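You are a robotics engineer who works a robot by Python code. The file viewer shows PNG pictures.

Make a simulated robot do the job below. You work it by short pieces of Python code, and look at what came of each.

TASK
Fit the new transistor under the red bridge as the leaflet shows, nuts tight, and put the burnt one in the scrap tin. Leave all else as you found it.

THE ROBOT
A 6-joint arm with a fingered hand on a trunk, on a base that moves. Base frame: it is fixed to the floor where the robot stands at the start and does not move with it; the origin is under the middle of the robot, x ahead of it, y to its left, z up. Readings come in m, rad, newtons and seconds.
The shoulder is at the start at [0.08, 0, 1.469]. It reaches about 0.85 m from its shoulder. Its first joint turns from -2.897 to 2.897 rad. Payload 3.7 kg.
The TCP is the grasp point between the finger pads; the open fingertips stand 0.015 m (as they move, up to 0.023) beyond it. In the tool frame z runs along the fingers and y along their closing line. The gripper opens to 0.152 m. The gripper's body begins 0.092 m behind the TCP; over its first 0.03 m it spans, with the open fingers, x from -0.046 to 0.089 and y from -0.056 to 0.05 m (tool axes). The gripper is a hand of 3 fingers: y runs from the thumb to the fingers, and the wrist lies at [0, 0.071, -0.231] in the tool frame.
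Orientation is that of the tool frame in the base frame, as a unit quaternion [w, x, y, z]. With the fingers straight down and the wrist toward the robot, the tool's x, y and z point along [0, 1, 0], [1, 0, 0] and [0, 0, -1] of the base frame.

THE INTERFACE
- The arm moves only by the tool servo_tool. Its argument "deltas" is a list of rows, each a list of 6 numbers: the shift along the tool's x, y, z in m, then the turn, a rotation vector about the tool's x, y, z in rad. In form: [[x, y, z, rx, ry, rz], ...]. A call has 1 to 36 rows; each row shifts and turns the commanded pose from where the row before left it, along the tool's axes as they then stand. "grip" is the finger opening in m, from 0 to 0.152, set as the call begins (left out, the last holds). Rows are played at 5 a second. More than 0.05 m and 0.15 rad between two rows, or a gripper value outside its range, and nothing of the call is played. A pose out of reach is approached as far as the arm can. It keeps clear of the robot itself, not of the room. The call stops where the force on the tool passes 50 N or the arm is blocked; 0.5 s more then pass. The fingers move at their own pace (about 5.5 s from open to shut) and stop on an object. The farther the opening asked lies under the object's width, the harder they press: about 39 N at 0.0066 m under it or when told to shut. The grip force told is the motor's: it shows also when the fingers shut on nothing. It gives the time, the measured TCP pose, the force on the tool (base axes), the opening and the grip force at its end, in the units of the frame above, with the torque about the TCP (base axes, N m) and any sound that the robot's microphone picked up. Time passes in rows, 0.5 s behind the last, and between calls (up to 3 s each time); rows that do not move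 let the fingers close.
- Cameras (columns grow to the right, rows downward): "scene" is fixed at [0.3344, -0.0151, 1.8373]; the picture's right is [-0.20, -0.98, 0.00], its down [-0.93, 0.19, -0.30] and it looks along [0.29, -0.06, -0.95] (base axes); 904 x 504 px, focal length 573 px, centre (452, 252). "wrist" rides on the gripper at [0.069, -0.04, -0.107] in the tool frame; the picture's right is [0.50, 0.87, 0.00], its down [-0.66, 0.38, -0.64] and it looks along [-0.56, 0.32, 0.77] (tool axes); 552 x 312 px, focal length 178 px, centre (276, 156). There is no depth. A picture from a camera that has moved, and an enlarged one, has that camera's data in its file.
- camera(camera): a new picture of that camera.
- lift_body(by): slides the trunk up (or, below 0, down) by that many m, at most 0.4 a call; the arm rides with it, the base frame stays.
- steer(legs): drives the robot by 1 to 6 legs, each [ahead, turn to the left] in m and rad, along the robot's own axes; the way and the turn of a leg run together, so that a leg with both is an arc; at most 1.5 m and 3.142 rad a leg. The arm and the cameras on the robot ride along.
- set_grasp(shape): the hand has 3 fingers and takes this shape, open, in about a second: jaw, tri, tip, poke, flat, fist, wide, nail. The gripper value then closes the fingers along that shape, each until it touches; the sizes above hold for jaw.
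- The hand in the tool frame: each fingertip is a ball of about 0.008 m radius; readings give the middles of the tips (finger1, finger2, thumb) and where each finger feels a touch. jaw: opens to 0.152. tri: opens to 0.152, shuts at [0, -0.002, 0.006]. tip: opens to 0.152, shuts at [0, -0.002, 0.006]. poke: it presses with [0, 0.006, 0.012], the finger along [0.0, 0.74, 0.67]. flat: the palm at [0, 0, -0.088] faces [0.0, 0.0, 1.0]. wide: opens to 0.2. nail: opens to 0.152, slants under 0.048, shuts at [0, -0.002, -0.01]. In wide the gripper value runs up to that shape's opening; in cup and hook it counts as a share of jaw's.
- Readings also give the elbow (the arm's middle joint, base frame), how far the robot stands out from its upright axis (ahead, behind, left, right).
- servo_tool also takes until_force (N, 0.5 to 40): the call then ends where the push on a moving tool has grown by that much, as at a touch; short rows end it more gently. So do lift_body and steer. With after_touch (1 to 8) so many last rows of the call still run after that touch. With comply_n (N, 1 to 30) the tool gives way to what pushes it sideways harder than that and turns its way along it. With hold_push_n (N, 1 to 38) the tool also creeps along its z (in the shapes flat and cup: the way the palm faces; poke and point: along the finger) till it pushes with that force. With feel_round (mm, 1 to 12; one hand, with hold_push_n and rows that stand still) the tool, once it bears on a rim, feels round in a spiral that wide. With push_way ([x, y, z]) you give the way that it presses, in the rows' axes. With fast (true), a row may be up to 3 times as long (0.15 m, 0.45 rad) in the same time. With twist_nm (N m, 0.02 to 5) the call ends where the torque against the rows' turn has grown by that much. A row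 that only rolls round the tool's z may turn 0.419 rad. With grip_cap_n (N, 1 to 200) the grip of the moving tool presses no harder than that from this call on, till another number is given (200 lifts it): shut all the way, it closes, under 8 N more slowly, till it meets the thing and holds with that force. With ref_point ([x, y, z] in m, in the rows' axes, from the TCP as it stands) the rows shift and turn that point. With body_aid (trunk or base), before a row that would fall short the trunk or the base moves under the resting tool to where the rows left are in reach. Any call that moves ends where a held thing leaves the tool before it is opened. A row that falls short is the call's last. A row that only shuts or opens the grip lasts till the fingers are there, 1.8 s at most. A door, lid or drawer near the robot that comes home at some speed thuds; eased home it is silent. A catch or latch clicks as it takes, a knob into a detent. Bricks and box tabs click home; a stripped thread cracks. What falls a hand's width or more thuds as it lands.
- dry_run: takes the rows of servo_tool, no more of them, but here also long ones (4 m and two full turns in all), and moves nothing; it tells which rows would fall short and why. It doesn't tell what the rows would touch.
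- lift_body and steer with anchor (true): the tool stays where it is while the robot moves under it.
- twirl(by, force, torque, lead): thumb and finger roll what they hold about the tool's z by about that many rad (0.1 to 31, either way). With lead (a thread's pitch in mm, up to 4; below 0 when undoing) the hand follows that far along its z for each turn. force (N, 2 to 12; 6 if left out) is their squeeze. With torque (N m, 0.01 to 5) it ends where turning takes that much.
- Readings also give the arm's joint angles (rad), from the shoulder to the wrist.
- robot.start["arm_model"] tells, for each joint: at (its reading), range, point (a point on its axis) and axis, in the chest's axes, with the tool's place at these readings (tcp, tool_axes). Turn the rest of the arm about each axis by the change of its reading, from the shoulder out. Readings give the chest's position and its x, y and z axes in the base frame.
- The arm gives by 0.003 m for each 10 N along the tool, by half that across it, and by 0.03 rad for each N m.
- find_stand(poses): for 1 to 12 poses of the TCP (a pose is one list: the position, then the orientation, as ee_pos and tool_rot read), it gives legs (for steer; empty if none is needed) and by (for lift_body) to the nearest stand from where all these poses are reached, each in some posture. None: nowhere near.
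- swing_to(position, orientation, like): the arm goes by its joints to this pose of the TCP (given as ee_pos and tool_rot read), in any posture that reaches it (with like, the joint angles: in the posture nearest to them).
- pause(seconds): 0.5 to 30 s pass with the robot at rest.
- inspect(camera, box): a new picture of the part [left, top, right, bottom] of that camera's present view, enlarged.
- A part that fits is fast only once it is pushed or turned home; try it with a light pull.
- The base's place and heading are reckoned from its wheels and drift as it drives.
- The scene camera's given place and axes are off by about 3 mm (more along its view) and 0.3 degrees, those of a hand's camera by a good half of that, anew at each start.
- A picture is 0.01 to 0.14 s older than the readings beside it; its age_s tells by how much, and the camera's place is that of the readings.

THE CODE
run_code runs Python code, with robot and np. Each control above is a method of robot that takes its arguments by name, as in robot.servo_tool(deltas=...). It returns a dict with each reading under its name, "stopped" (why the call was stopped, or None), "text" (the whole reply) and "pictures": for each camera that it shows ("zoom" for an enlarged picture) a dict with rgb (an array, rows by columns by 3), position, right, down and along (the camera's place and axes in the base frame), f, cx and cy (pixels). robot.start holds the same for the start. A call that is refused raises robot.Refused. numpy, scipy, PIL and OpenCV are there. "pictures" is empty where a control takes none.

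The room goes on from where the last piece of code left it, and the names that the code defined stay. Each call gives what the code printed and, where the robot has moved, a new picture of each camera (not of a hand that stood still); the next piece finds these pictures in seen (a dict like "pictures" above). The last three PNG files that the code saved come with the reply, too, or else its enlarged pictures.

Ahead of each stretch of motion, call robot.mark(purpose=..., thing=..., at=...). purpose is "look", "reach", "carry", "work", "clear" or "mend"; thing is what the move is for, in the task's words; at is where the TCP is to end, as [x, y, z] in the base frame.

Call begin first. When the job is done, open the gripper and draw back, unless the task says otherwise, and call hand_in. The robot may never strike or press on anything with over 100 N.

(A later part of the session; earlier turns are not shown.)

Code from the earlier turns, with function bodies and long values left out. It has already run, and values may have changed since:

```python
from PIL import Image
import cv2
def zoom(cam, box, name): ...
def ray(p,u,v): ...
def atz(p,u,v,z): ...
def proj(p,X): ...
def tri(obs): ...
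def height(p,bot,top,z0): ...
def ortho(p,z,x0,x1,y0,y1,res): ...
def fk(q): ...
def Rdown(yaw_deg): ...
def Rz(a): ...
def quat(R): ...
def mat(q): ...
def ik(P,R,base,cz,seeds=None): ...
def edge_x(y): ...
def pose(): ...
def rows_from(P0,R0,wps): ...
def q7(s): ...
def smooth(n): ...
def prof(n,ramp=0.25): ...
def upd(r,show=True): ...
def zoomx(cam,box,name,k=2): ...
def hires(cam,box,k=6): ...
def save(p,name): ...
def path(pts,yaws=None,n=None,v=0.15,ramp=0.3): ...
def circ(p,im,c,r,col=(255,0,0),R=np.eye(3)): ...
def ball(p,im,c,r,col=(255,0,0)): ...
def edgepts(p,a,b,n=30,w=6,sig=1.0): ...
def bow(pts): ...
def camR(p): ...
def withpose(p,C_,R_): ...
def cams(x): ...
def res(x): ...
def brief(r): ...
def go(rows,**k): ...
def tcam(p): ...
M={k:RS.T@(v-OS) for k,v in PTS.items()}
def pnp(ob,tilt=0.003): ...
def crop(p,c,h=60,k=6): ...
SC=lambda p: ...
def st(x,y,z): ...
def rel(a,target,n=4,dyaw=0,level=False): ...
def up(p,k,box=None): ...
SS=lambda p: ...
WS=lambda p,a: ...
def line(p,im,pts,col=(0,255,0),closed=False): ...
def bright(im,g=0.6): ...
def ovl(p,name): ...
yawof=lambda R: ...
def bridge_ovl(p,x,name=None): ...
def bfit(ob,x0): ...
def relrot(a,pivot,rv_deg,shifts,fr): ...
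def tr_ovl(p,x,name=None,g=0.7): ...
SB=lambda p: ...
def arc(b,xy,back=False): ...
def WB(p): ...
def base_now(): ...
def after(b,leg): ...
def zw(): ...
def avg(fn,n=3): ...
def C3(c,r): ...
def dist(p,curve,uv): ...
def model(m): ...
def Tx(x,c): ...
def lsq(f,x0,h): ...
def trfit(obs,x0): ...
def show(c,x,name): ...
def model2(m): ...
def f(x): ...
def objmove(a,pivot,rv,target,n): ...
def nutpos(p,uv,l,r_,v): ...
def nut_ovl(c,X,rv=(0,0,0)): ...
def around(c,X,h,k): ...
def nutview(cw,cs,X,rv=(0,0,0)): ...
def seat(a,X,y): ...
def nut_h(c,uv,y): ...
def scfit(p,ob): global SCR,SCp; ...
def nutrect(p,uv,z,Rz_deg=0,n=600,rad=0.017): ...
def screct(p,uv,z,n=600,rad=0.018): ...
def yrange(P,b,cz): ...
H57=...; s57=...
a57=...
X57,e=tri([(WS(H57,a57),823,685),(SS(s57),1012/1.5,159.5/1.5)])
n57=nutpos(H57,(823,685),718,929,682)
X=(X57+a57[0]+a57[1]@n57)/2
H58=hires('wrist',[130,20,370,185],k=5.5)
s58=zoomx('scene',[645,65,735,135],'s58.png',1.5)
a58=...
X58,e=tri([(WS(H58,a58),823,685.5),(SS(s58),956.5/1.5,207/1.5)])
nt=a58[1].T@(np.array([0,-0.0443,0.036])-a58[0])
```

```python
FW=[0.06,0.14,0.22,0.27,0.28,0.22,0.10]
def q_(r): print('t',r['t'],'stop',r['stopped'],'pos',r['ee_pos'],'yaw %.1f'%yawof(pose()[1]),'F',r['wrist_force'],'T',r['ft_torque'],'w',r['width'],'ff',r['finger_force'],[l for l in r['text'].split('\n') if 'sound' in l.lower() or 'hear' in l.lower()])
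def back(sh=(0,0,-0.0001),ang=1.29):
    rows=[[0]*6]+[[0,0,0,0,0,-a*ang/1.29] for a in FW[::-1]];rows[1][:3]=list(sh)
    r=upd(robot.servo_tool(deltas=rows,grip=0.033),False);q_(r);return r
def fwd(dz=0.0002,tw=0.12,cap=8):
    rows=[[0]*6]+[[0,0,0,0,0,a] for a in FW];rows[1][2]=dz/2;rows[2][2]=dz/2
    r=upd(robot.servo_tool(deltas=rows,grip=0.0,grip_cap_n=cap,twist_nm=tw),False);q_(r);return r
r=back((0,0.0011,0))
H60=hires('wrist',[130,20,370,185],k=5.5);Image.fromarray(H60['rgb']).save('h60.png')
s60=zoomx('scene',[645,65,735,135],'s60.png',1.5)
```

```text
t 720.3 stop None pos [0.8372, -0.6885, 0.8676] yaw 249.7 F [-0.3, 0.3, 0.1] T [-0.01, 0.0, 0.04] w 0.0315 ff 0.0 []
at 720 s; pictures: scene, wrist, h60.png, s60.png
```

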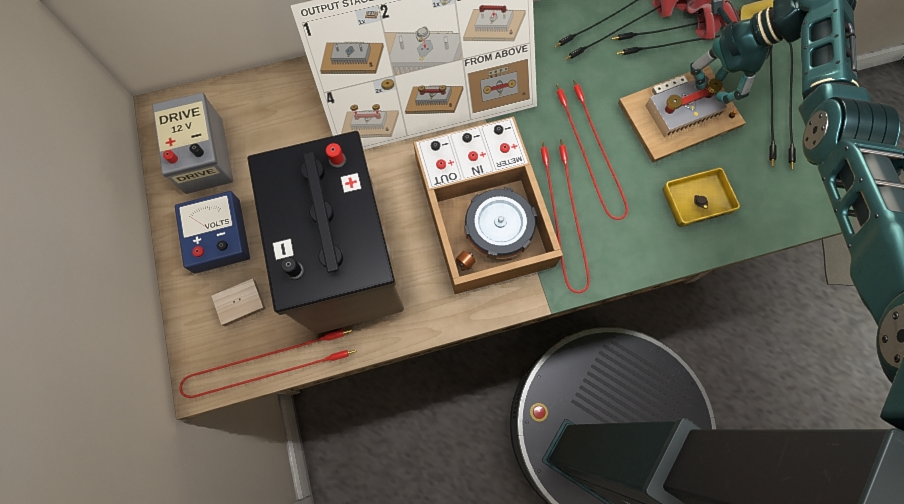

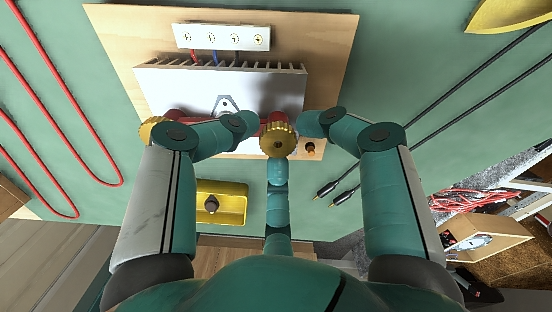

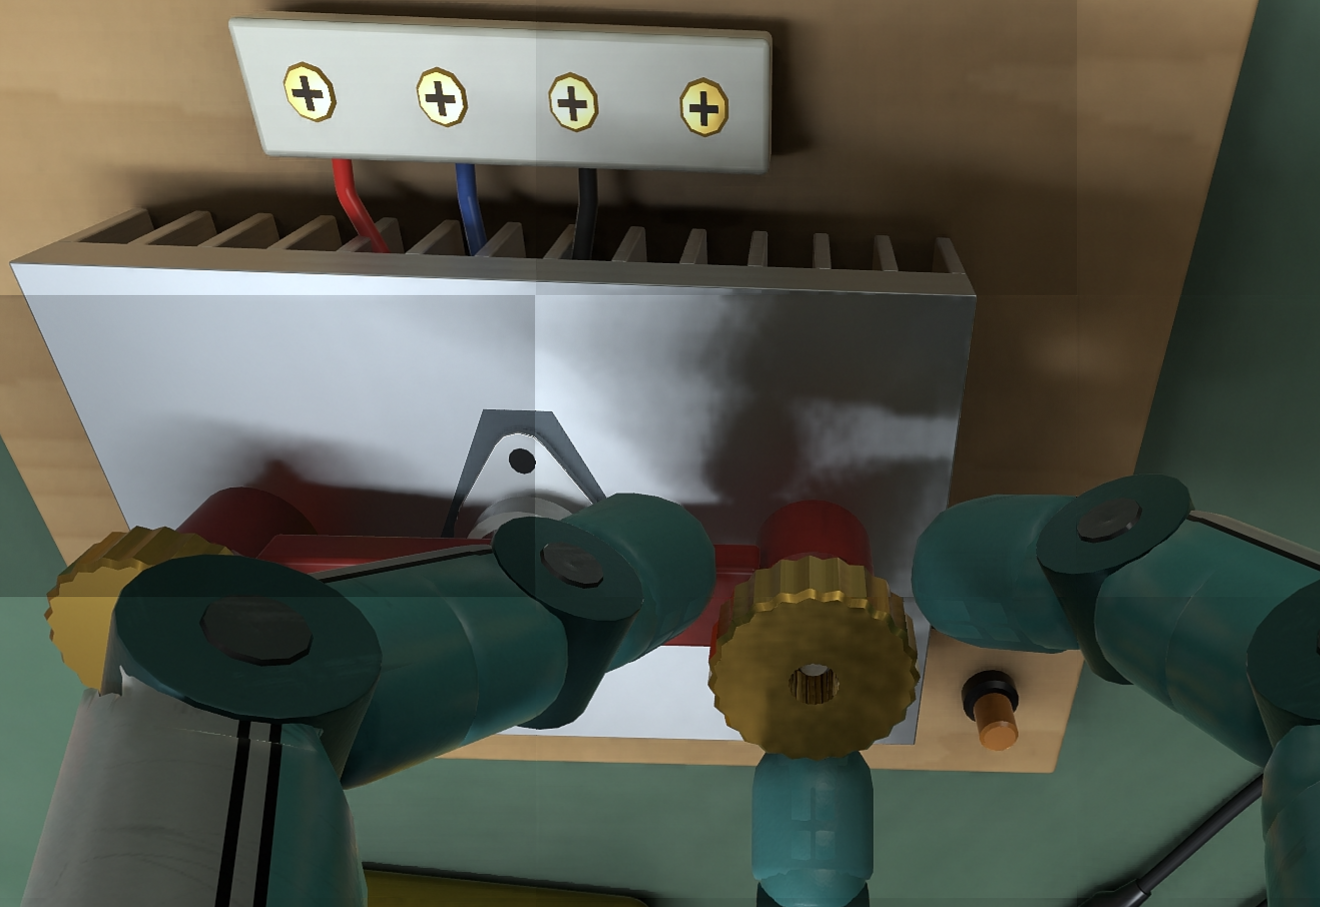

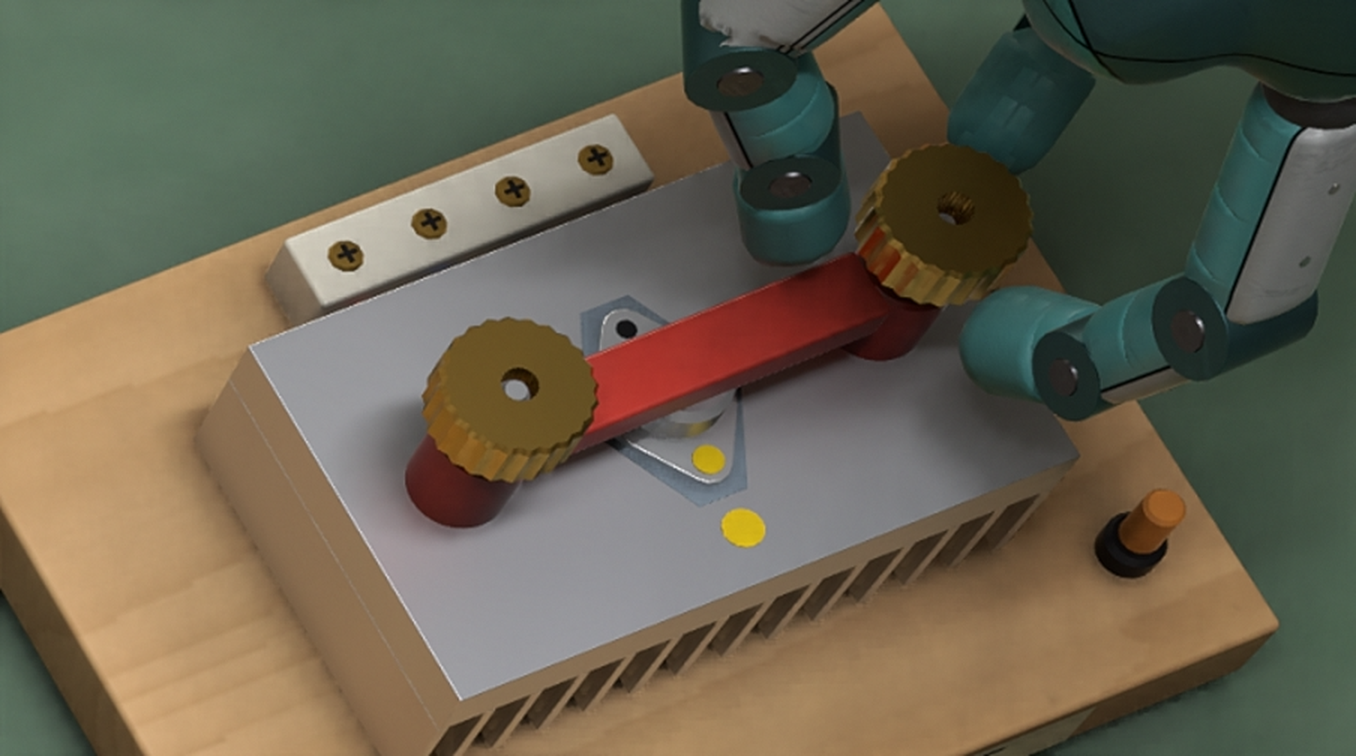

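```python
for i in range(2):
    r=fwd(dz=0.0006)
    if r['stopped']: break
    r=back((0,0,-0.0005))
    if r['stopped']: break
H61=hires('wrist',[130,20,370,185],k=5.5);Image.fromarray(H61['rgb']).save('h61.png')
s61=zoomx('scene',[645,65,735,135],'s61.png',1.5)
ims=[nutrect(H,uv,0.0016,-30,rad=0.005) for H,uv in ((H58,(823,685.5)),(H60,(814.5,684.5)),(H61,(814.5,683)))]
Image.fromarray(np.clip(np.hstack(ims)*1.6,0,255).astype(np.uint8)).save('cmp.png')
```

```text
t 723.0 stop None pos [0.8382, -0.6909, 0.8676] yaw 175.9 F [-1.1, -0.7, 0.4] T [0.03, -0.01, 0.02] w 0.0219 ff 8.1 []
t 725.7 stop None pos [0.839, -0.6902, 0.8678] yaw 249.8 F [0.0, -0.2, 0.2] T [0.01, -0.02, 0.05] w 0.0315 ff 0.1 []
t 728.4 stop None pos [0.8379, -0.6908, 0.8678] yaw 176.0 F [-1.6, -1.2, -0.2] T [-0.04, 0.02, 0.03] w 0.0208 ff 5.9 []
t 731.4 stop None pos [0.8372, -0.6905, 0.8671] yaw 249.6 F [-1.0, -0.4, -0.4] T [0.02, 0.01, 0.0] w 0.0316 ff 0.0 []
at 731 s; pictures: scene, wrist, h61.png, s61.png, cmp.png
```

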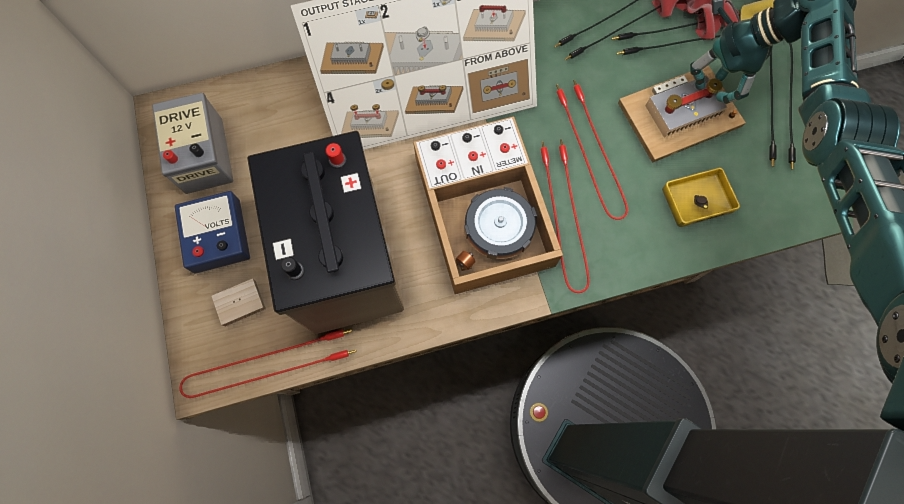

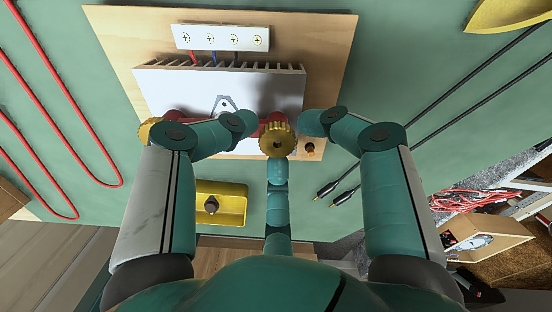

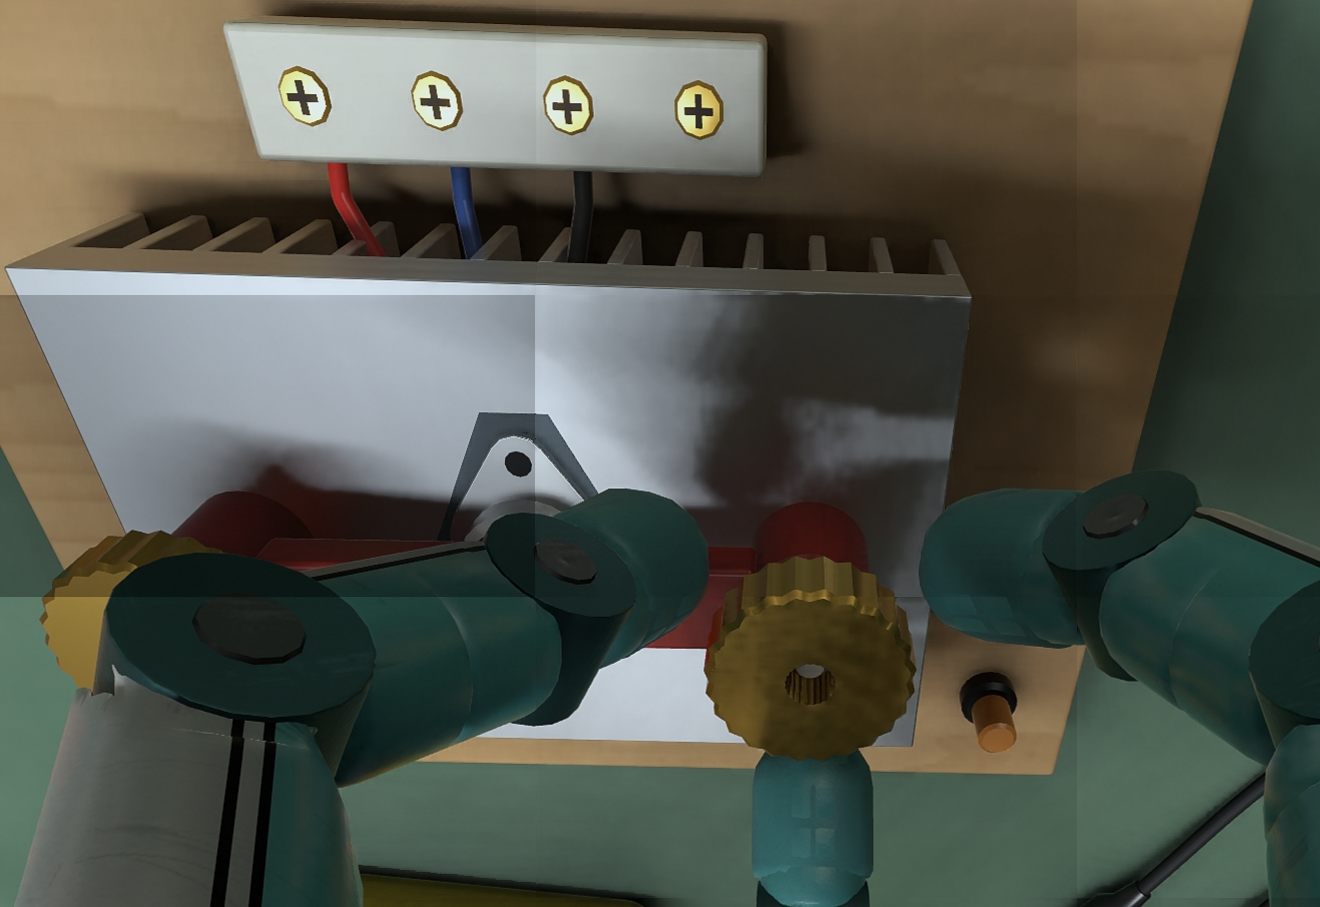

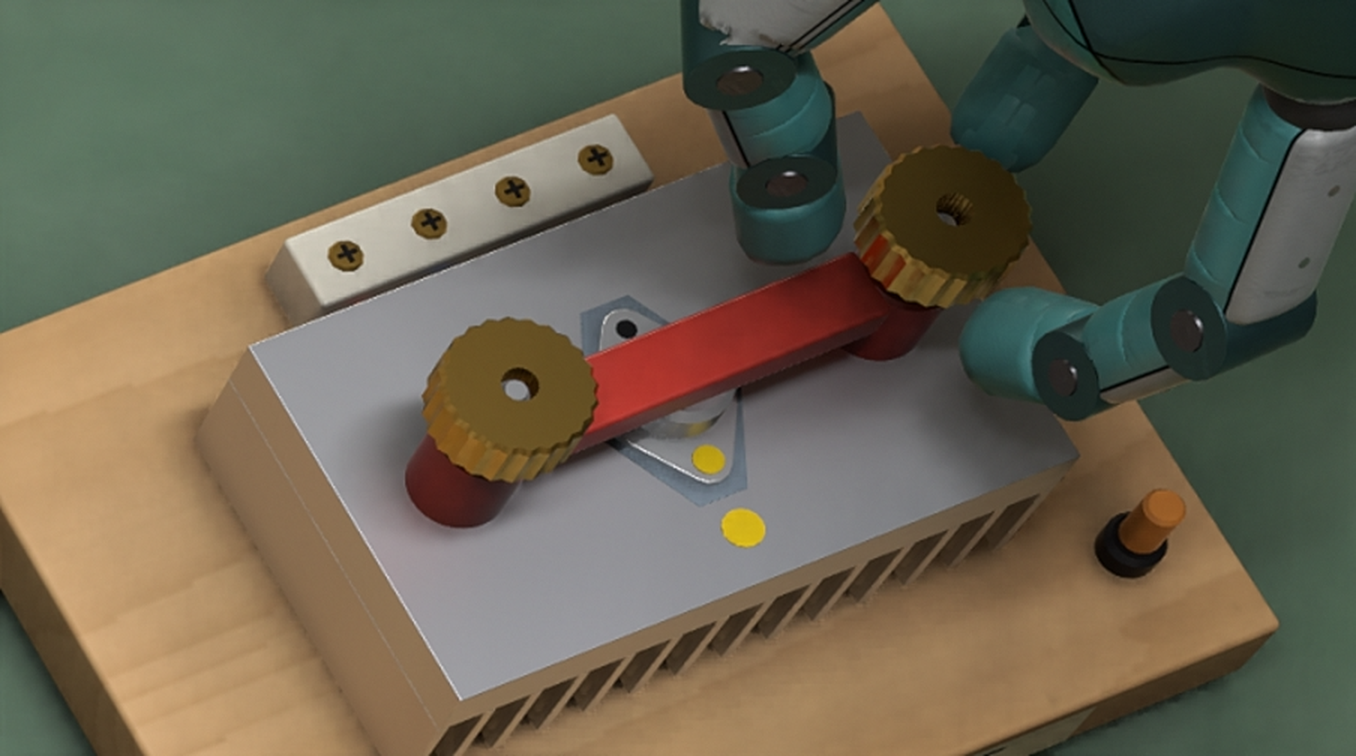

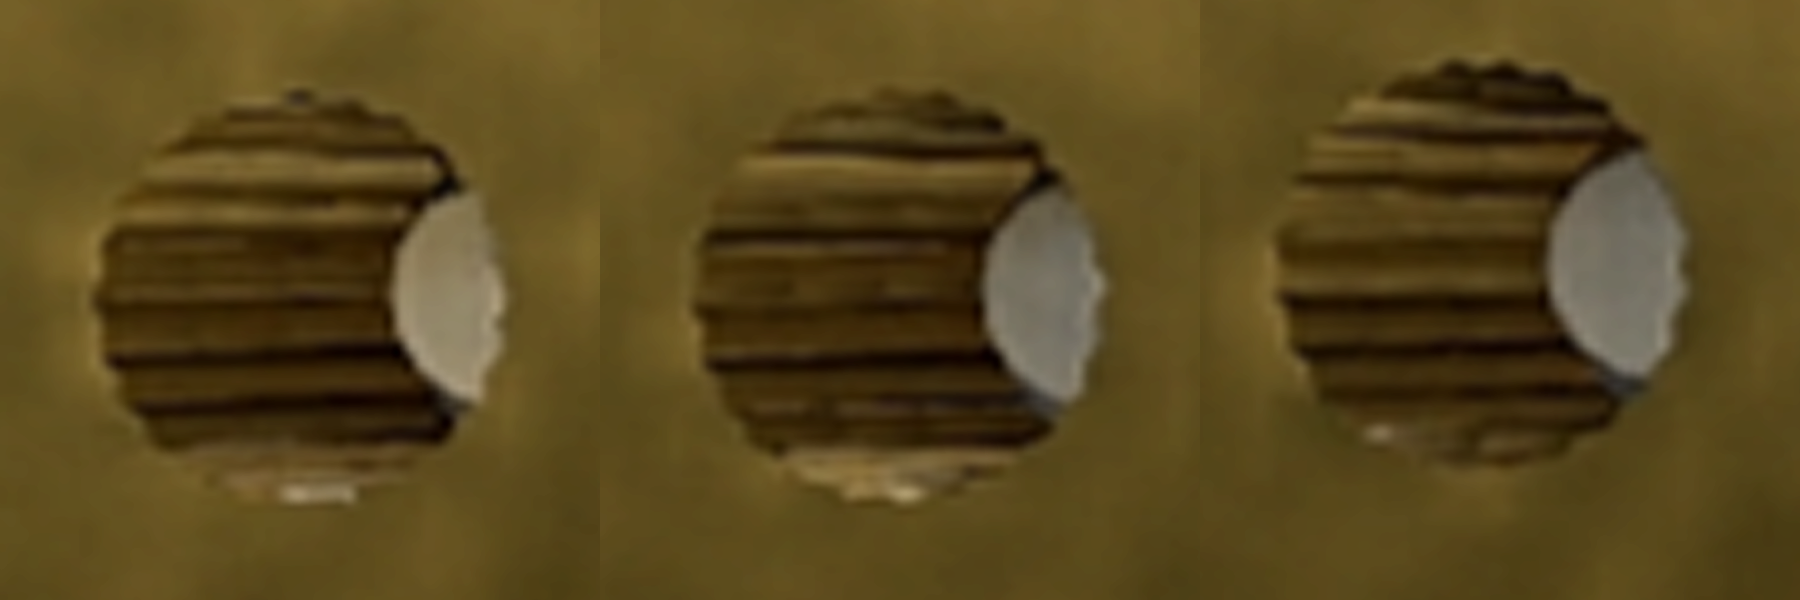

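```python
REF=[('sBL',(26,267)),('sBR',(984.5,298)),('mBL',(493,411)),('mBR',(562,413.5)),('sFR',(921,746))]
import io,contextlib
def gray(H): 
    g=cv2.cvtColor(H['rgb'],cv2.COLOR_RGB2GRAY).astype(np.float32);g=np.log(g+8);return cv2.GaussianBlur(g,(0,0),1)-cv2.GaussianBlur(g,(0,0),4)
G58=gray(H58)
def locate():
    H=hires('wrist',[120,50,320,170],k=5.5);G=gray(H);ob=[];sc=[]
    for k,(u,v) in REF:
        iu,iv=int(u),int(v);T=G58[iv-16:iv+16,iu-16:iu+16];cu,cv=iu+55-8,iv-165
        x0,y0=max(0,cu-50),max(0,cv-45);m=cv2.matchTemplate(G[y0:cv+45,x0:cu+50],T,cv2.TM_CCOEFF_NORMED);_,s,_,(x,y)=cv2.minMaxLoc(m)
        if s>0.6 and 0<x<m.shape[1]-1 and 0<y<m.shape[0]-1:
            dx=0.5*(m[y,x-1]-m[y,x+1])/(m[y,x-1]-2*m[y,x]+m[y,x+1]);dy=0.5*(m[y-1,x]-m[y+1,x])/(m[y-1,x]-2*m[y,x]+m[y+1,x])
            ob.append((H,k,(x0+x+dx+16+u-iu,y0+y+dy+16+v-iv)))
        sc.append(round(s,2))
    assert len(ob)>=4,sc
    with contextlib.redirect_stdout(io.StringIO()): a=pnp(ob)
    res=max(np.abs(proj(tcam(H),a[1].T@(np.array(M[k])-a[0]))-np.array(uv)).max() for _,k,uv in ob)
    nt=a[1].T@(np.array([0,-0.0443,0.033])-a[0]);print('  tcp',np.round(a[0]*1e3,2),'stud in tool',np.round(nt*1e3,2),'res %.1f'%res,sc);assert res<3
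    return a,nt,H
def fwd(dz=0.0002,tw=0.1,cap=8,fix=None):
    rows=[[0]*6]+[[0,0,0,0,0,a] for a in FW];rows[1][2]=dz/2;rows[2][2]=dz/2
    if fix is not None: rows=[[float(v) for v in fix]+[0,0,0]]+rows
    r=upd(robot.servo_tool(deltas=rows,grip=0.0,grip_cap_n=cap,twist_nm=tw),False);q_(r);return r
def cycle(zt):
    a,nt,H=locate();e=np.array([nt[0]-0.0001,nt[1]-0.0003,a[0][2]-zt]);assert np.abs(e).max()<0.0025,e
    r=fwd(fix=e if np.abs(e).max()>0.0006 else None)
    if r['stopped']: return False
    r=back((0,0,-0.0001));return not r['stopped']
for i in range(6):
    if not cycle(0.0372-0.0001*i): break
a62,nt,_=locate()
H62=hires('wrist',[130,20,370,185],k=5.5);Image.fromarray(H62['rgb']).save('h62.png')
s62=zoomx('scene',[645,65,735,135],'s62.png',1.5)
Image.fromarray(np.clip(nutrect(H62,(814.5,680),0.0025,-30,rad=0.005)*1.6,0,255).astype(np.uint8)).save('cmp.png')
```

```text
tcp [  0.42 -44.49  36.92] stud in tool [-0.46  0.04  3.92] res 1.1 [0.99, 0.9, 0.91, 1.0, 0.96]
t 734.2 stop None pos [0.8368, -0.6901, 0.8673] yaw 175.9 F [-1.3, 0.4, 0.0] T [0.02, 0.01, 0.08] w 0.0198 ff 5.8 []
t 737.1 stop None pos [0.8373, -0.6891, 0.8685] yaw 249.7 F [-0.9, 0.2, -0.7] T [0.01, 0.01, -0.02] w 0.0318 ff 0.0 []
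  tcp [ -0.18 -44.01  36.88] stud in tool [0.27 0.19 3.88] res 1.1 [0.99, 0.91, 0.96, 0.98, 0.89]
t 739.8 stop None pos [0.8372, -0.6894, 0.8681] yaw 176.0 F [-1.8, -1.1, 0.4] T [0.01, 0.01, 0.02] w 0.022 ff 6.1 []
t 742.7 stop None pos [0.8388, -0.69, 0.8666] yaw 250.1 F [0.3, -0.5, -0.4] T [-0.01, 0.0, -0.02] w 0.0323 ff 0.2 []
  tcp [  0.65 -44.88  36.85] stud in tool [-0.86 -0.19  3.85] res 1.3 [0.98, 0.9, 0.93, 0.99, 0.95]
t 745.0 stop None pos [0.8372, -0.6892, 0.8666] yaw 175.9 F [0.0, -1.9, 0.8] T [-0.03, -0.04, 0.0] w 0.0207 ff 5.6 []
t 747.9 stop None pos [0.8373, -0.6895, 0.8677] yaw 249.9 F [0.6, -0.1, -0.1] T [0.0, -0.02, 0.01] w 0.0319 ff 0.0 []
  tcp [ -0.75 -42.92  36.85] stud in tool [1.28 0.87 3.86] res 0.9 [0.97, 0.94, 0.97, 0.98, 0.91]
t 750.0 stop None pos [0.837, -0.6909, 0.8675] yaw 175.9 F [-3.2, -1.1, -0.7] T [0.04, 0.0, 0.01] w 0.0252 ff 8.2 []
t 752.5 stop None pos [0.8388, -0.6898, 0.8681] yaw 249.7 F [-0.9, 0.6, 0.5] T [0.01, 0.03, 0.01] w 0.033 ff 0.0 []
  tcp [  0.37 -44.57  36.91] stud in tool [-0.45 -0.05  3.91] res 1.0 [0.98, 0.91, 0.93, 0.99, 0.95]
t 755.2 stop None pos [0.837, -0.69, 0.8681] yaw 175.6 F [-1.8, -2.4, 0.9] T [0.01, 0.01, 0.05] w 0.0237 ff 5.4 []
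t 757.8 stop None pos [0.8381, -0.6911, 0.8674] yaw 249.9 F [-0.1, 0.0, 0.4] T [0.03, 0.0, -0.04] w 0.0325 ff 0.1 []
  tcp [  0.46 -44.64  37.06] stud in tool [-0.58 -0.08  4.06] res 1.2 [0.98, 0.98, 0.92, 0.97, 0.93]
t 760.7 stop None pos [0.8367, -0.6895, 0.8655] yaw 175.8 F [0.1, -2.3, -0.2] T [-0.03, 0.02, 0.07] w 0.024 ff 7.6 []
t 763.5 stop None pos [0.837, -0.6897, 0.8662] yaw 249.7 F [0.2, -0.2, -0.6] T [0.03, 0.0, -0.01] w 0.0324 ff 0.0 []
  tcp [  0.36 -43.77  36.49] stud in tool [-0.1   0.64  3.49] res 1.2 [0.98, 0.94, 0.92, 0.98, 0.95]
at 764 s; pictures: scene, wrist, h62.png, s62.png, cmp.png
```

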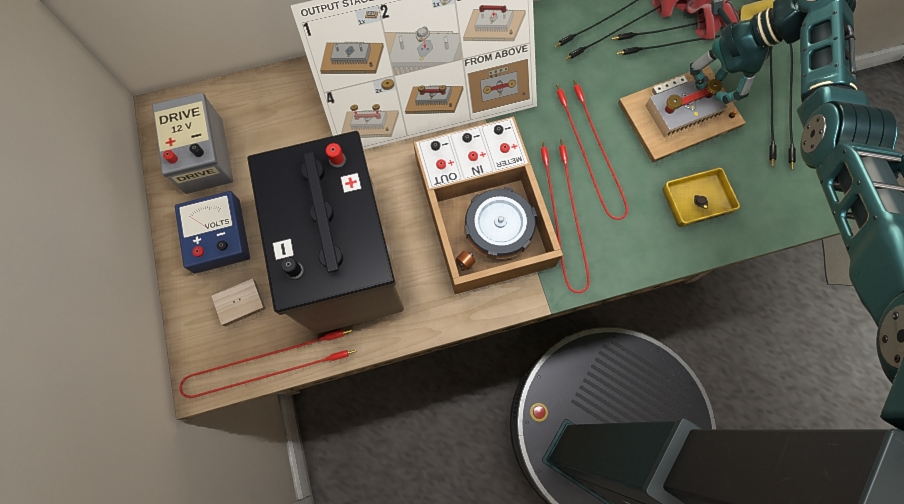

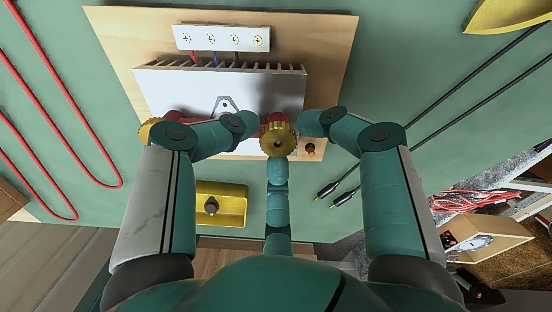

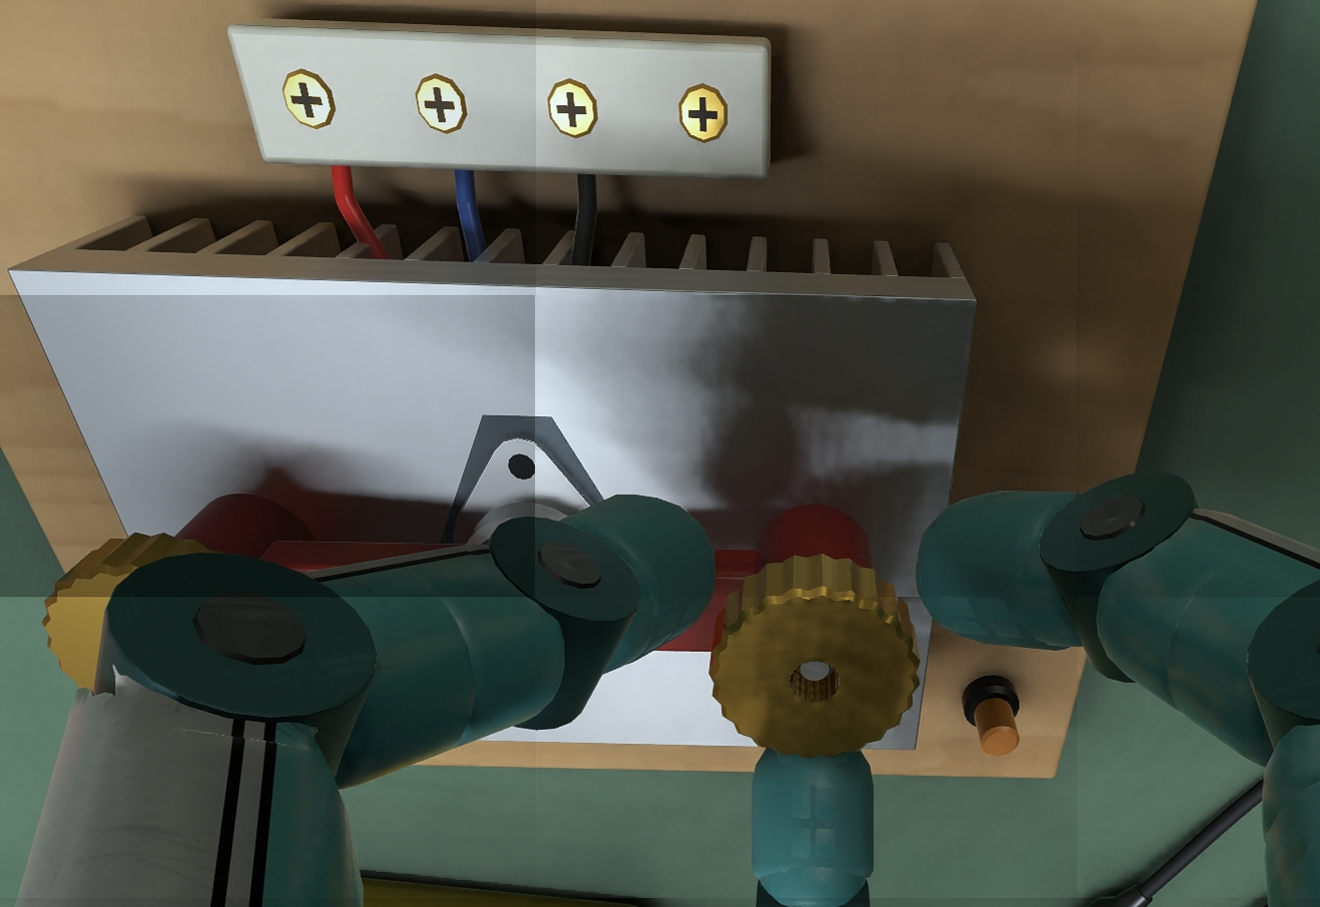

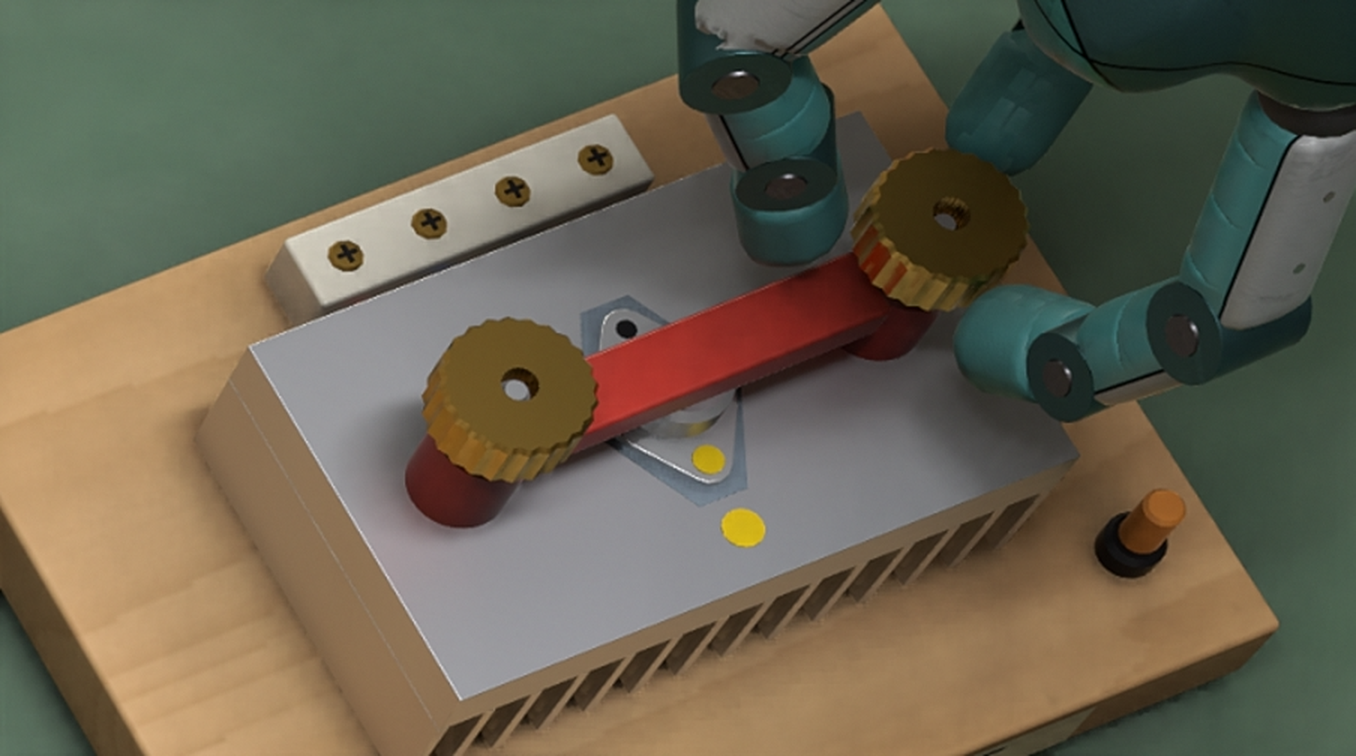

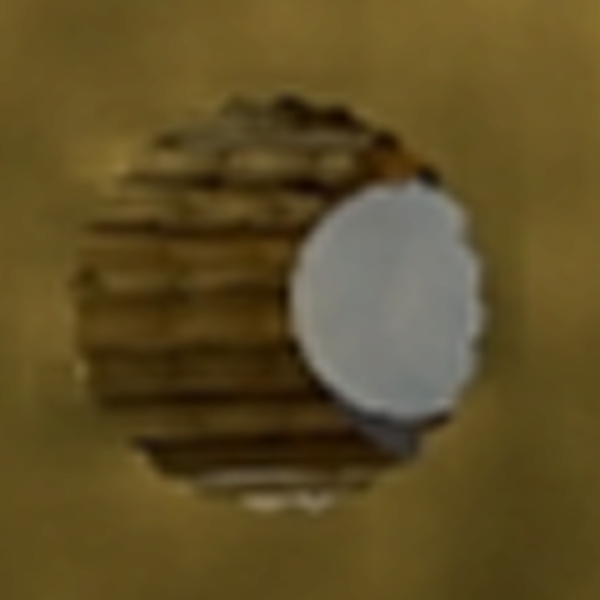

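```python
def cycle(zt):
    a,nt,H=locate();e=np.array([nt[0]+0.0002,nt[1]-0.0003,a[0][2]-zt]);assert np.abs(e).max()<0.0025,e
    r=fwd(fix=0.6*e if np.abs(e).max()>0.0012 else None)
    if r['stopped']: return False
    r=back((0,0,-0.0001));return not r['stopped']
for i in range(4):
    if not cycle(0.0365-0.0001*i): break
H63=hires('wrist',[130,20,370,185],k=5.5);Image.fromarray(H63['rgb']).save('h63.png')
s63=zoomx('scene',[645,65,735,135],'s63.png',1.5)
Image.fromarray(np.clip(nutrect(H63,(814.5,679),0.0028,-30,rad=0.005)*1.6,0,255).astype(np.uint8)).save('cmp.png')
```

```text
tcp [  0.36 -43.77  36.49] stud in tool [-0.1   0.65  3.49] res 1.2 [0.98, 0.94, 0.92, 0.98, 0.93]
t 766.2 stop None pos [0.8384, -0.6909, 0.8662] yaw 176.0 F [0.1, 0.2, -0.4] T [0.02, 0.01, 0.02] w 0.0237 ff 5.9 []
t 768.9 stop None pos [0.8375, -0.6891, 0.8669] yaw 249.7 F [-0.1, -0.4, -0.4] T [0.03, -0.01, -0.01] w 0.0318 ff 0.1 []
  tcp [  0.23 -43.7   36.58] stud in tool [0.06 0.64 3.58] res 1.4 [0.99, 0.97, 0.94, 0.98, 0.92]
t 771.5 stop None pos [0.8369, -0.69, 0.8663] yaw 175.7 F [-2.3, -1.6, -0.3] T [-0.02, 0.01, -0.01] w 0.0243 ff 8.1 []
t 774.1 stop None pos [0.8371, -0.6887, 0.8659] yaw 250.0 F [-0.3, -0.2, 0.1] T [0.05, 0.0, 0.01] w 0.0338 ff 0.1 []
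  tcp [ -0.39 -43.82  35.82] stud in tool [0.56 0.25 2.82] res 1.1 [0.98, 0.95, 0.95, 0.97, 0.89]
t 776.8 stop None pos [0.8368, -0.6889, 0.8655] yaw 175.7 F [-1.7, -2.1, -1.1] T [-0.03, 0.0, 0.04] w 0.026 ff 8.5 []
t 779.4 stop None pos [0.8373, -0.6883, 0.8663] yaw 249.9 F [-0.4, 0.1, -0.2] T [0.0, 0.02, 0.02] w 0.0323 ff 0.1 []
  tcp [ -0.05 -43.67  36.01] stud in tool [0.34 0.53 3.01] res 1.3 [0.97, 0.9, 0.93, 0.98, 0.93]
t 782.1 stop None pos [0.8371, -0.6891, 0.8655] yaw 175.7 F [-1.7, -1.7, -0.3] T [-0.04, 0.04, 0.03] w 0.0231 ff 5.4 []
t 784.9 stop None pos [0.8368, -0.6884, 0.8654] yaw 249.7 F [-0.2, 0.7, -0.6] T [0.02, -0.02, 0.01] w 0.0324 ff 0.0 []
at 785 s; pictures: scene, wrist, h63.png, s63.png, cmp.png
```

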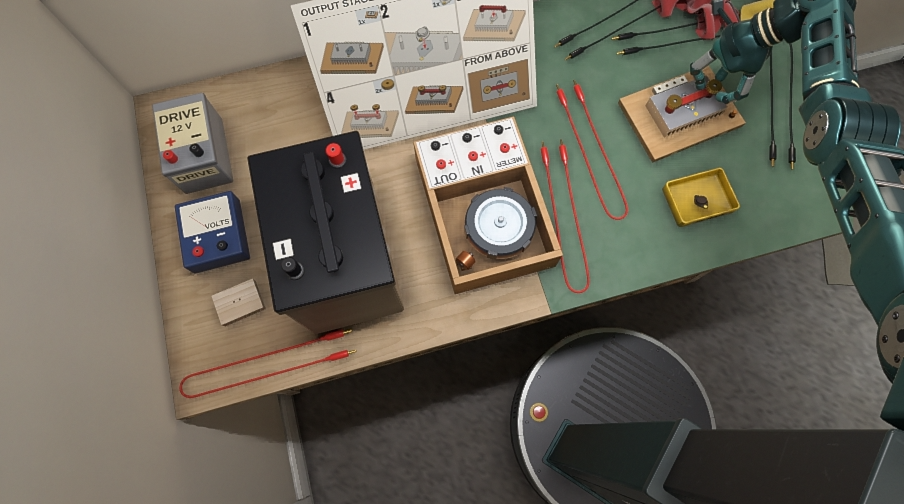

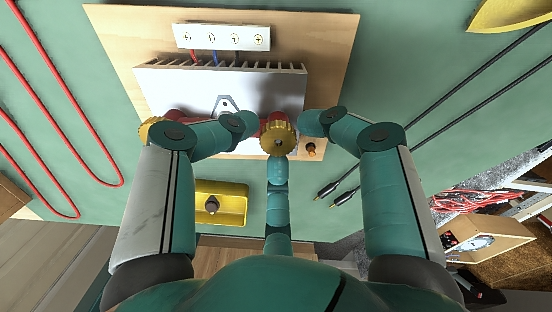

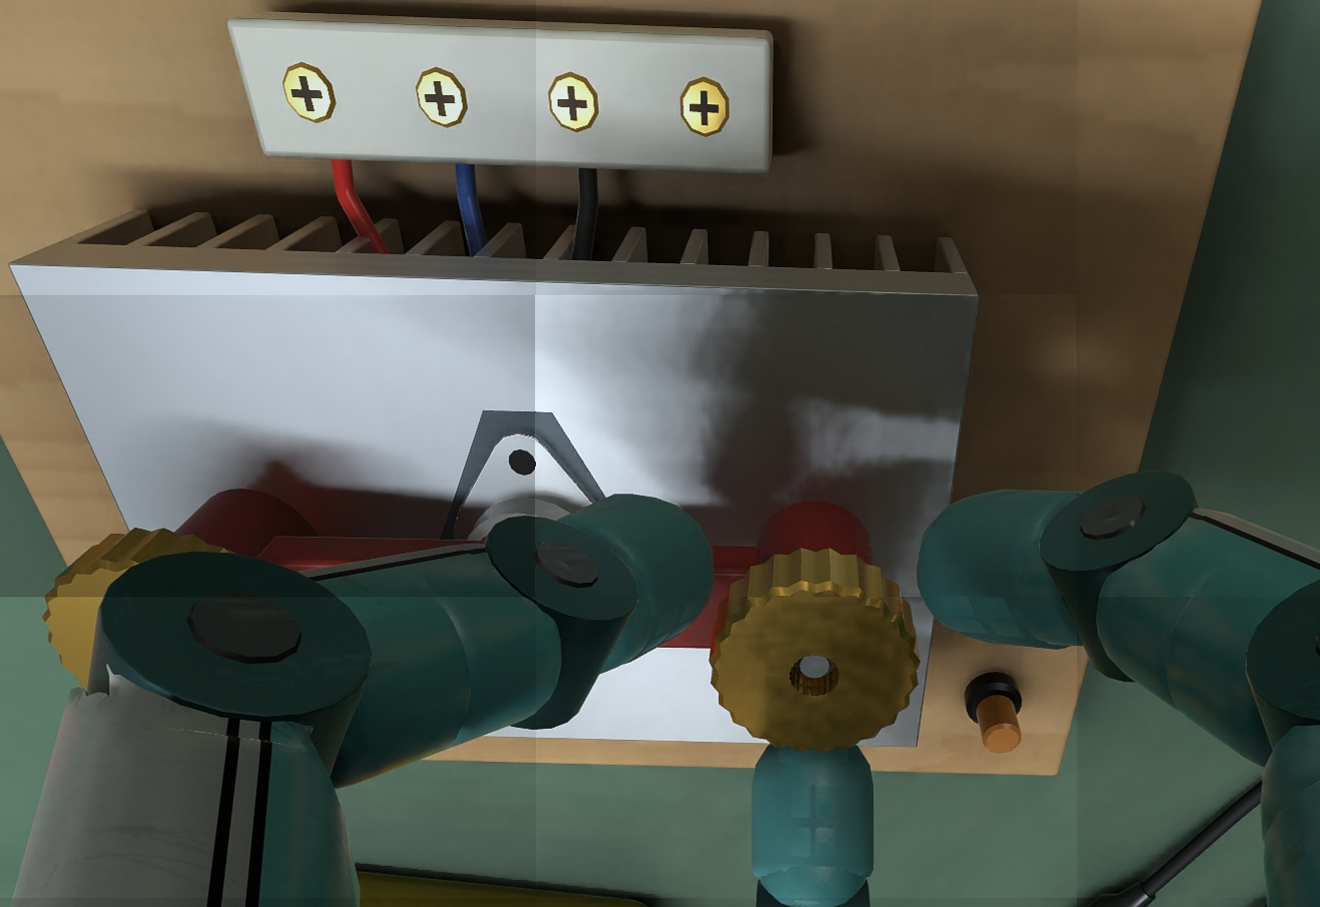

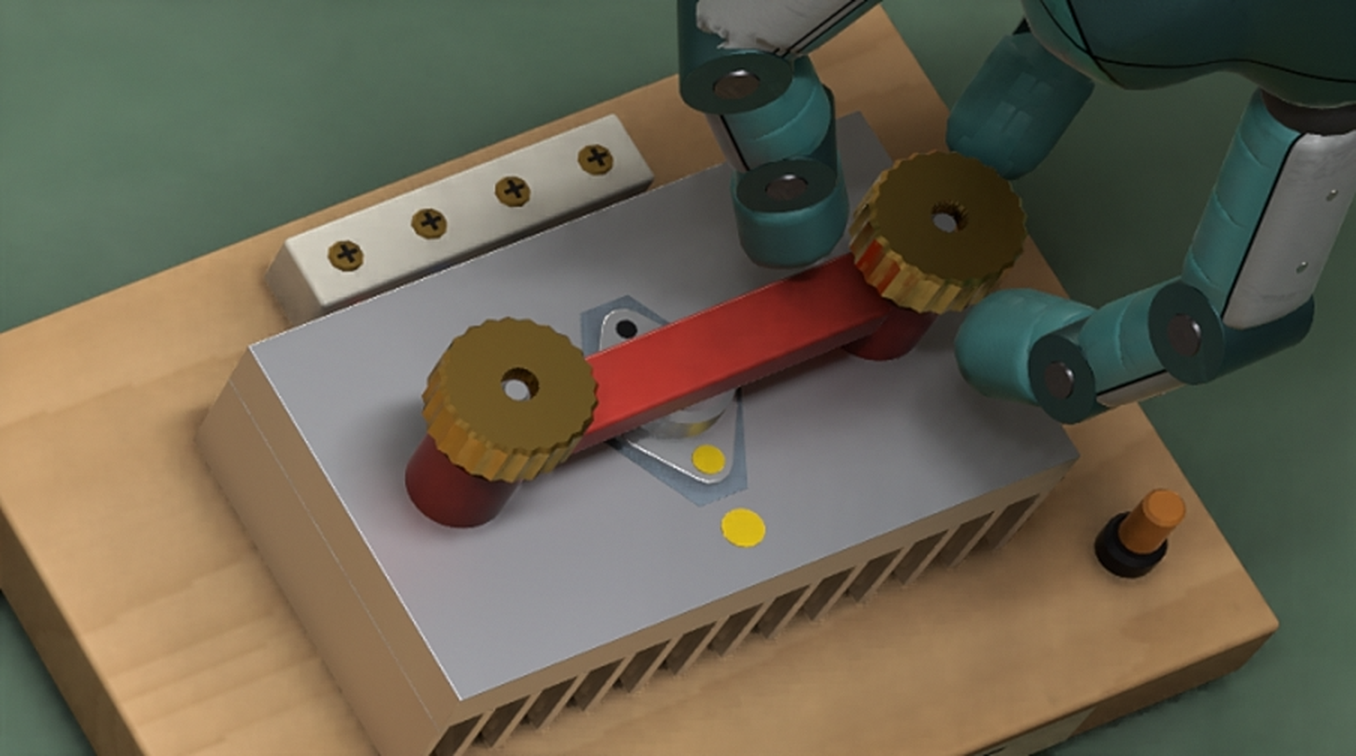

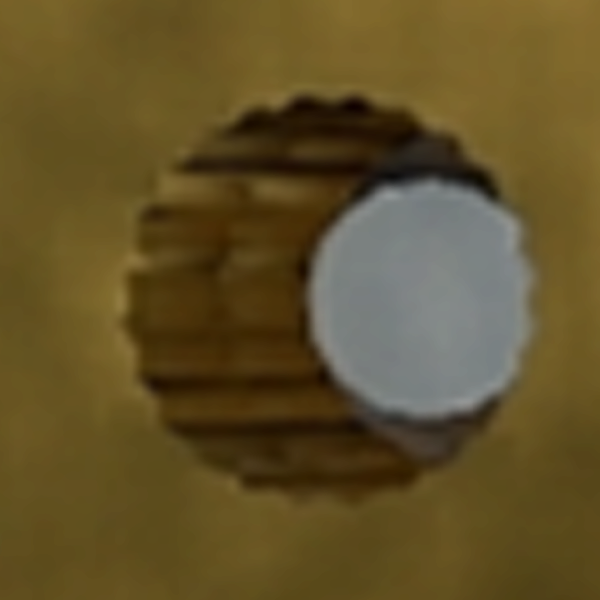

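```python
a,nt,_=locate()
r=fwd()
if not r['stopped']:
    r=back((0,0,float(np.clip(a[0][2]-0.0002-0.0361,-0.0008,0))))
    a,nt,_=locate();e=np.array([nt[0]+0.0002,nt[1]-0.0003,a[0][2]-0.036]);assert np.abs(e).max()<0.002
    rows=([[float(v) for v in 0.7*e]+[0,0,0]] if np.abs(e).max()>0.0008 else [])+[[0]*6]+[[0,0,0.00001,0,0,x] for x in [0.04]+[0.08]*13+[0.06]*3+[0.03]]
    r=go(rows,grip=0.0,grip_cap_n=20,twist_nm=0.27)
H64=hires('wrist',[130,20,370,185],k=5.5);Image.fromarray(H64['rgb']).save('h64.png')
s64=zoomx('scene',[645,65,735,135],'s64.png',1.5)
Image.fromarray(np.clip(nutrect(H64,(814.5,677),0.003,-30,rad=0.005)*1.3,0,255).astype(np.uint8)).save('cmp.png')
```

```text
tcp [ -0.03 -43.9   36.43] stud in tool [0.23 0.36 3.43] res 1.1 [0.99, 0.93, 0.94, 1.0, 0.93]
t 787.6 stop None pos [0.8369, -0.6892, 0.8656] yaw 175.9 F [-1.3, -1.9, -1.2] T [0.01, 0.0, 0.03] w 0.0243 ff 5.6 []
t 790.3 stop None pos [0.8375, -0.6888, 0.8664] yaw 249.9 F [0.2, 0.0, 0.9] T [-0.02, -0.02, -0.02] w 0.0321 ff 0.1 []
  tcp [  0.12 -43.92  35.57] stud in tool [0.07 0.4  2.57] res 1.1 [0.98, 0.94, 0.93, 0.99, 0.93]
t 795.2 stop None pos [0.8372, -0.6898, 0.8648] yaw 176.1 F [-0.6, -1.5, 0.2] T [0.0, 0.06, 0.02] w 0.0243 ff 19.8 
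 tips [[0.0161, 0.0093, 0.0057], [-0.0172, 0.0097, 0.0066], [-0.0005, -0.0187, 0.0051]] q [-0.48, 0.667, 0.0, 1.225, 0.187, -1.22, 2.857]
  > touch: [[0.0113, 0.0061, 0.0059], [-0.0134, 0.0059, 0.0059], [0.0017, -0.0141, 0.0052]]
  > joints allow a turn about the tool's z of: [0.0, -1.396]
at 795 s; pictures: scene, wrist, h64.png, s64.png, cmp.png
```

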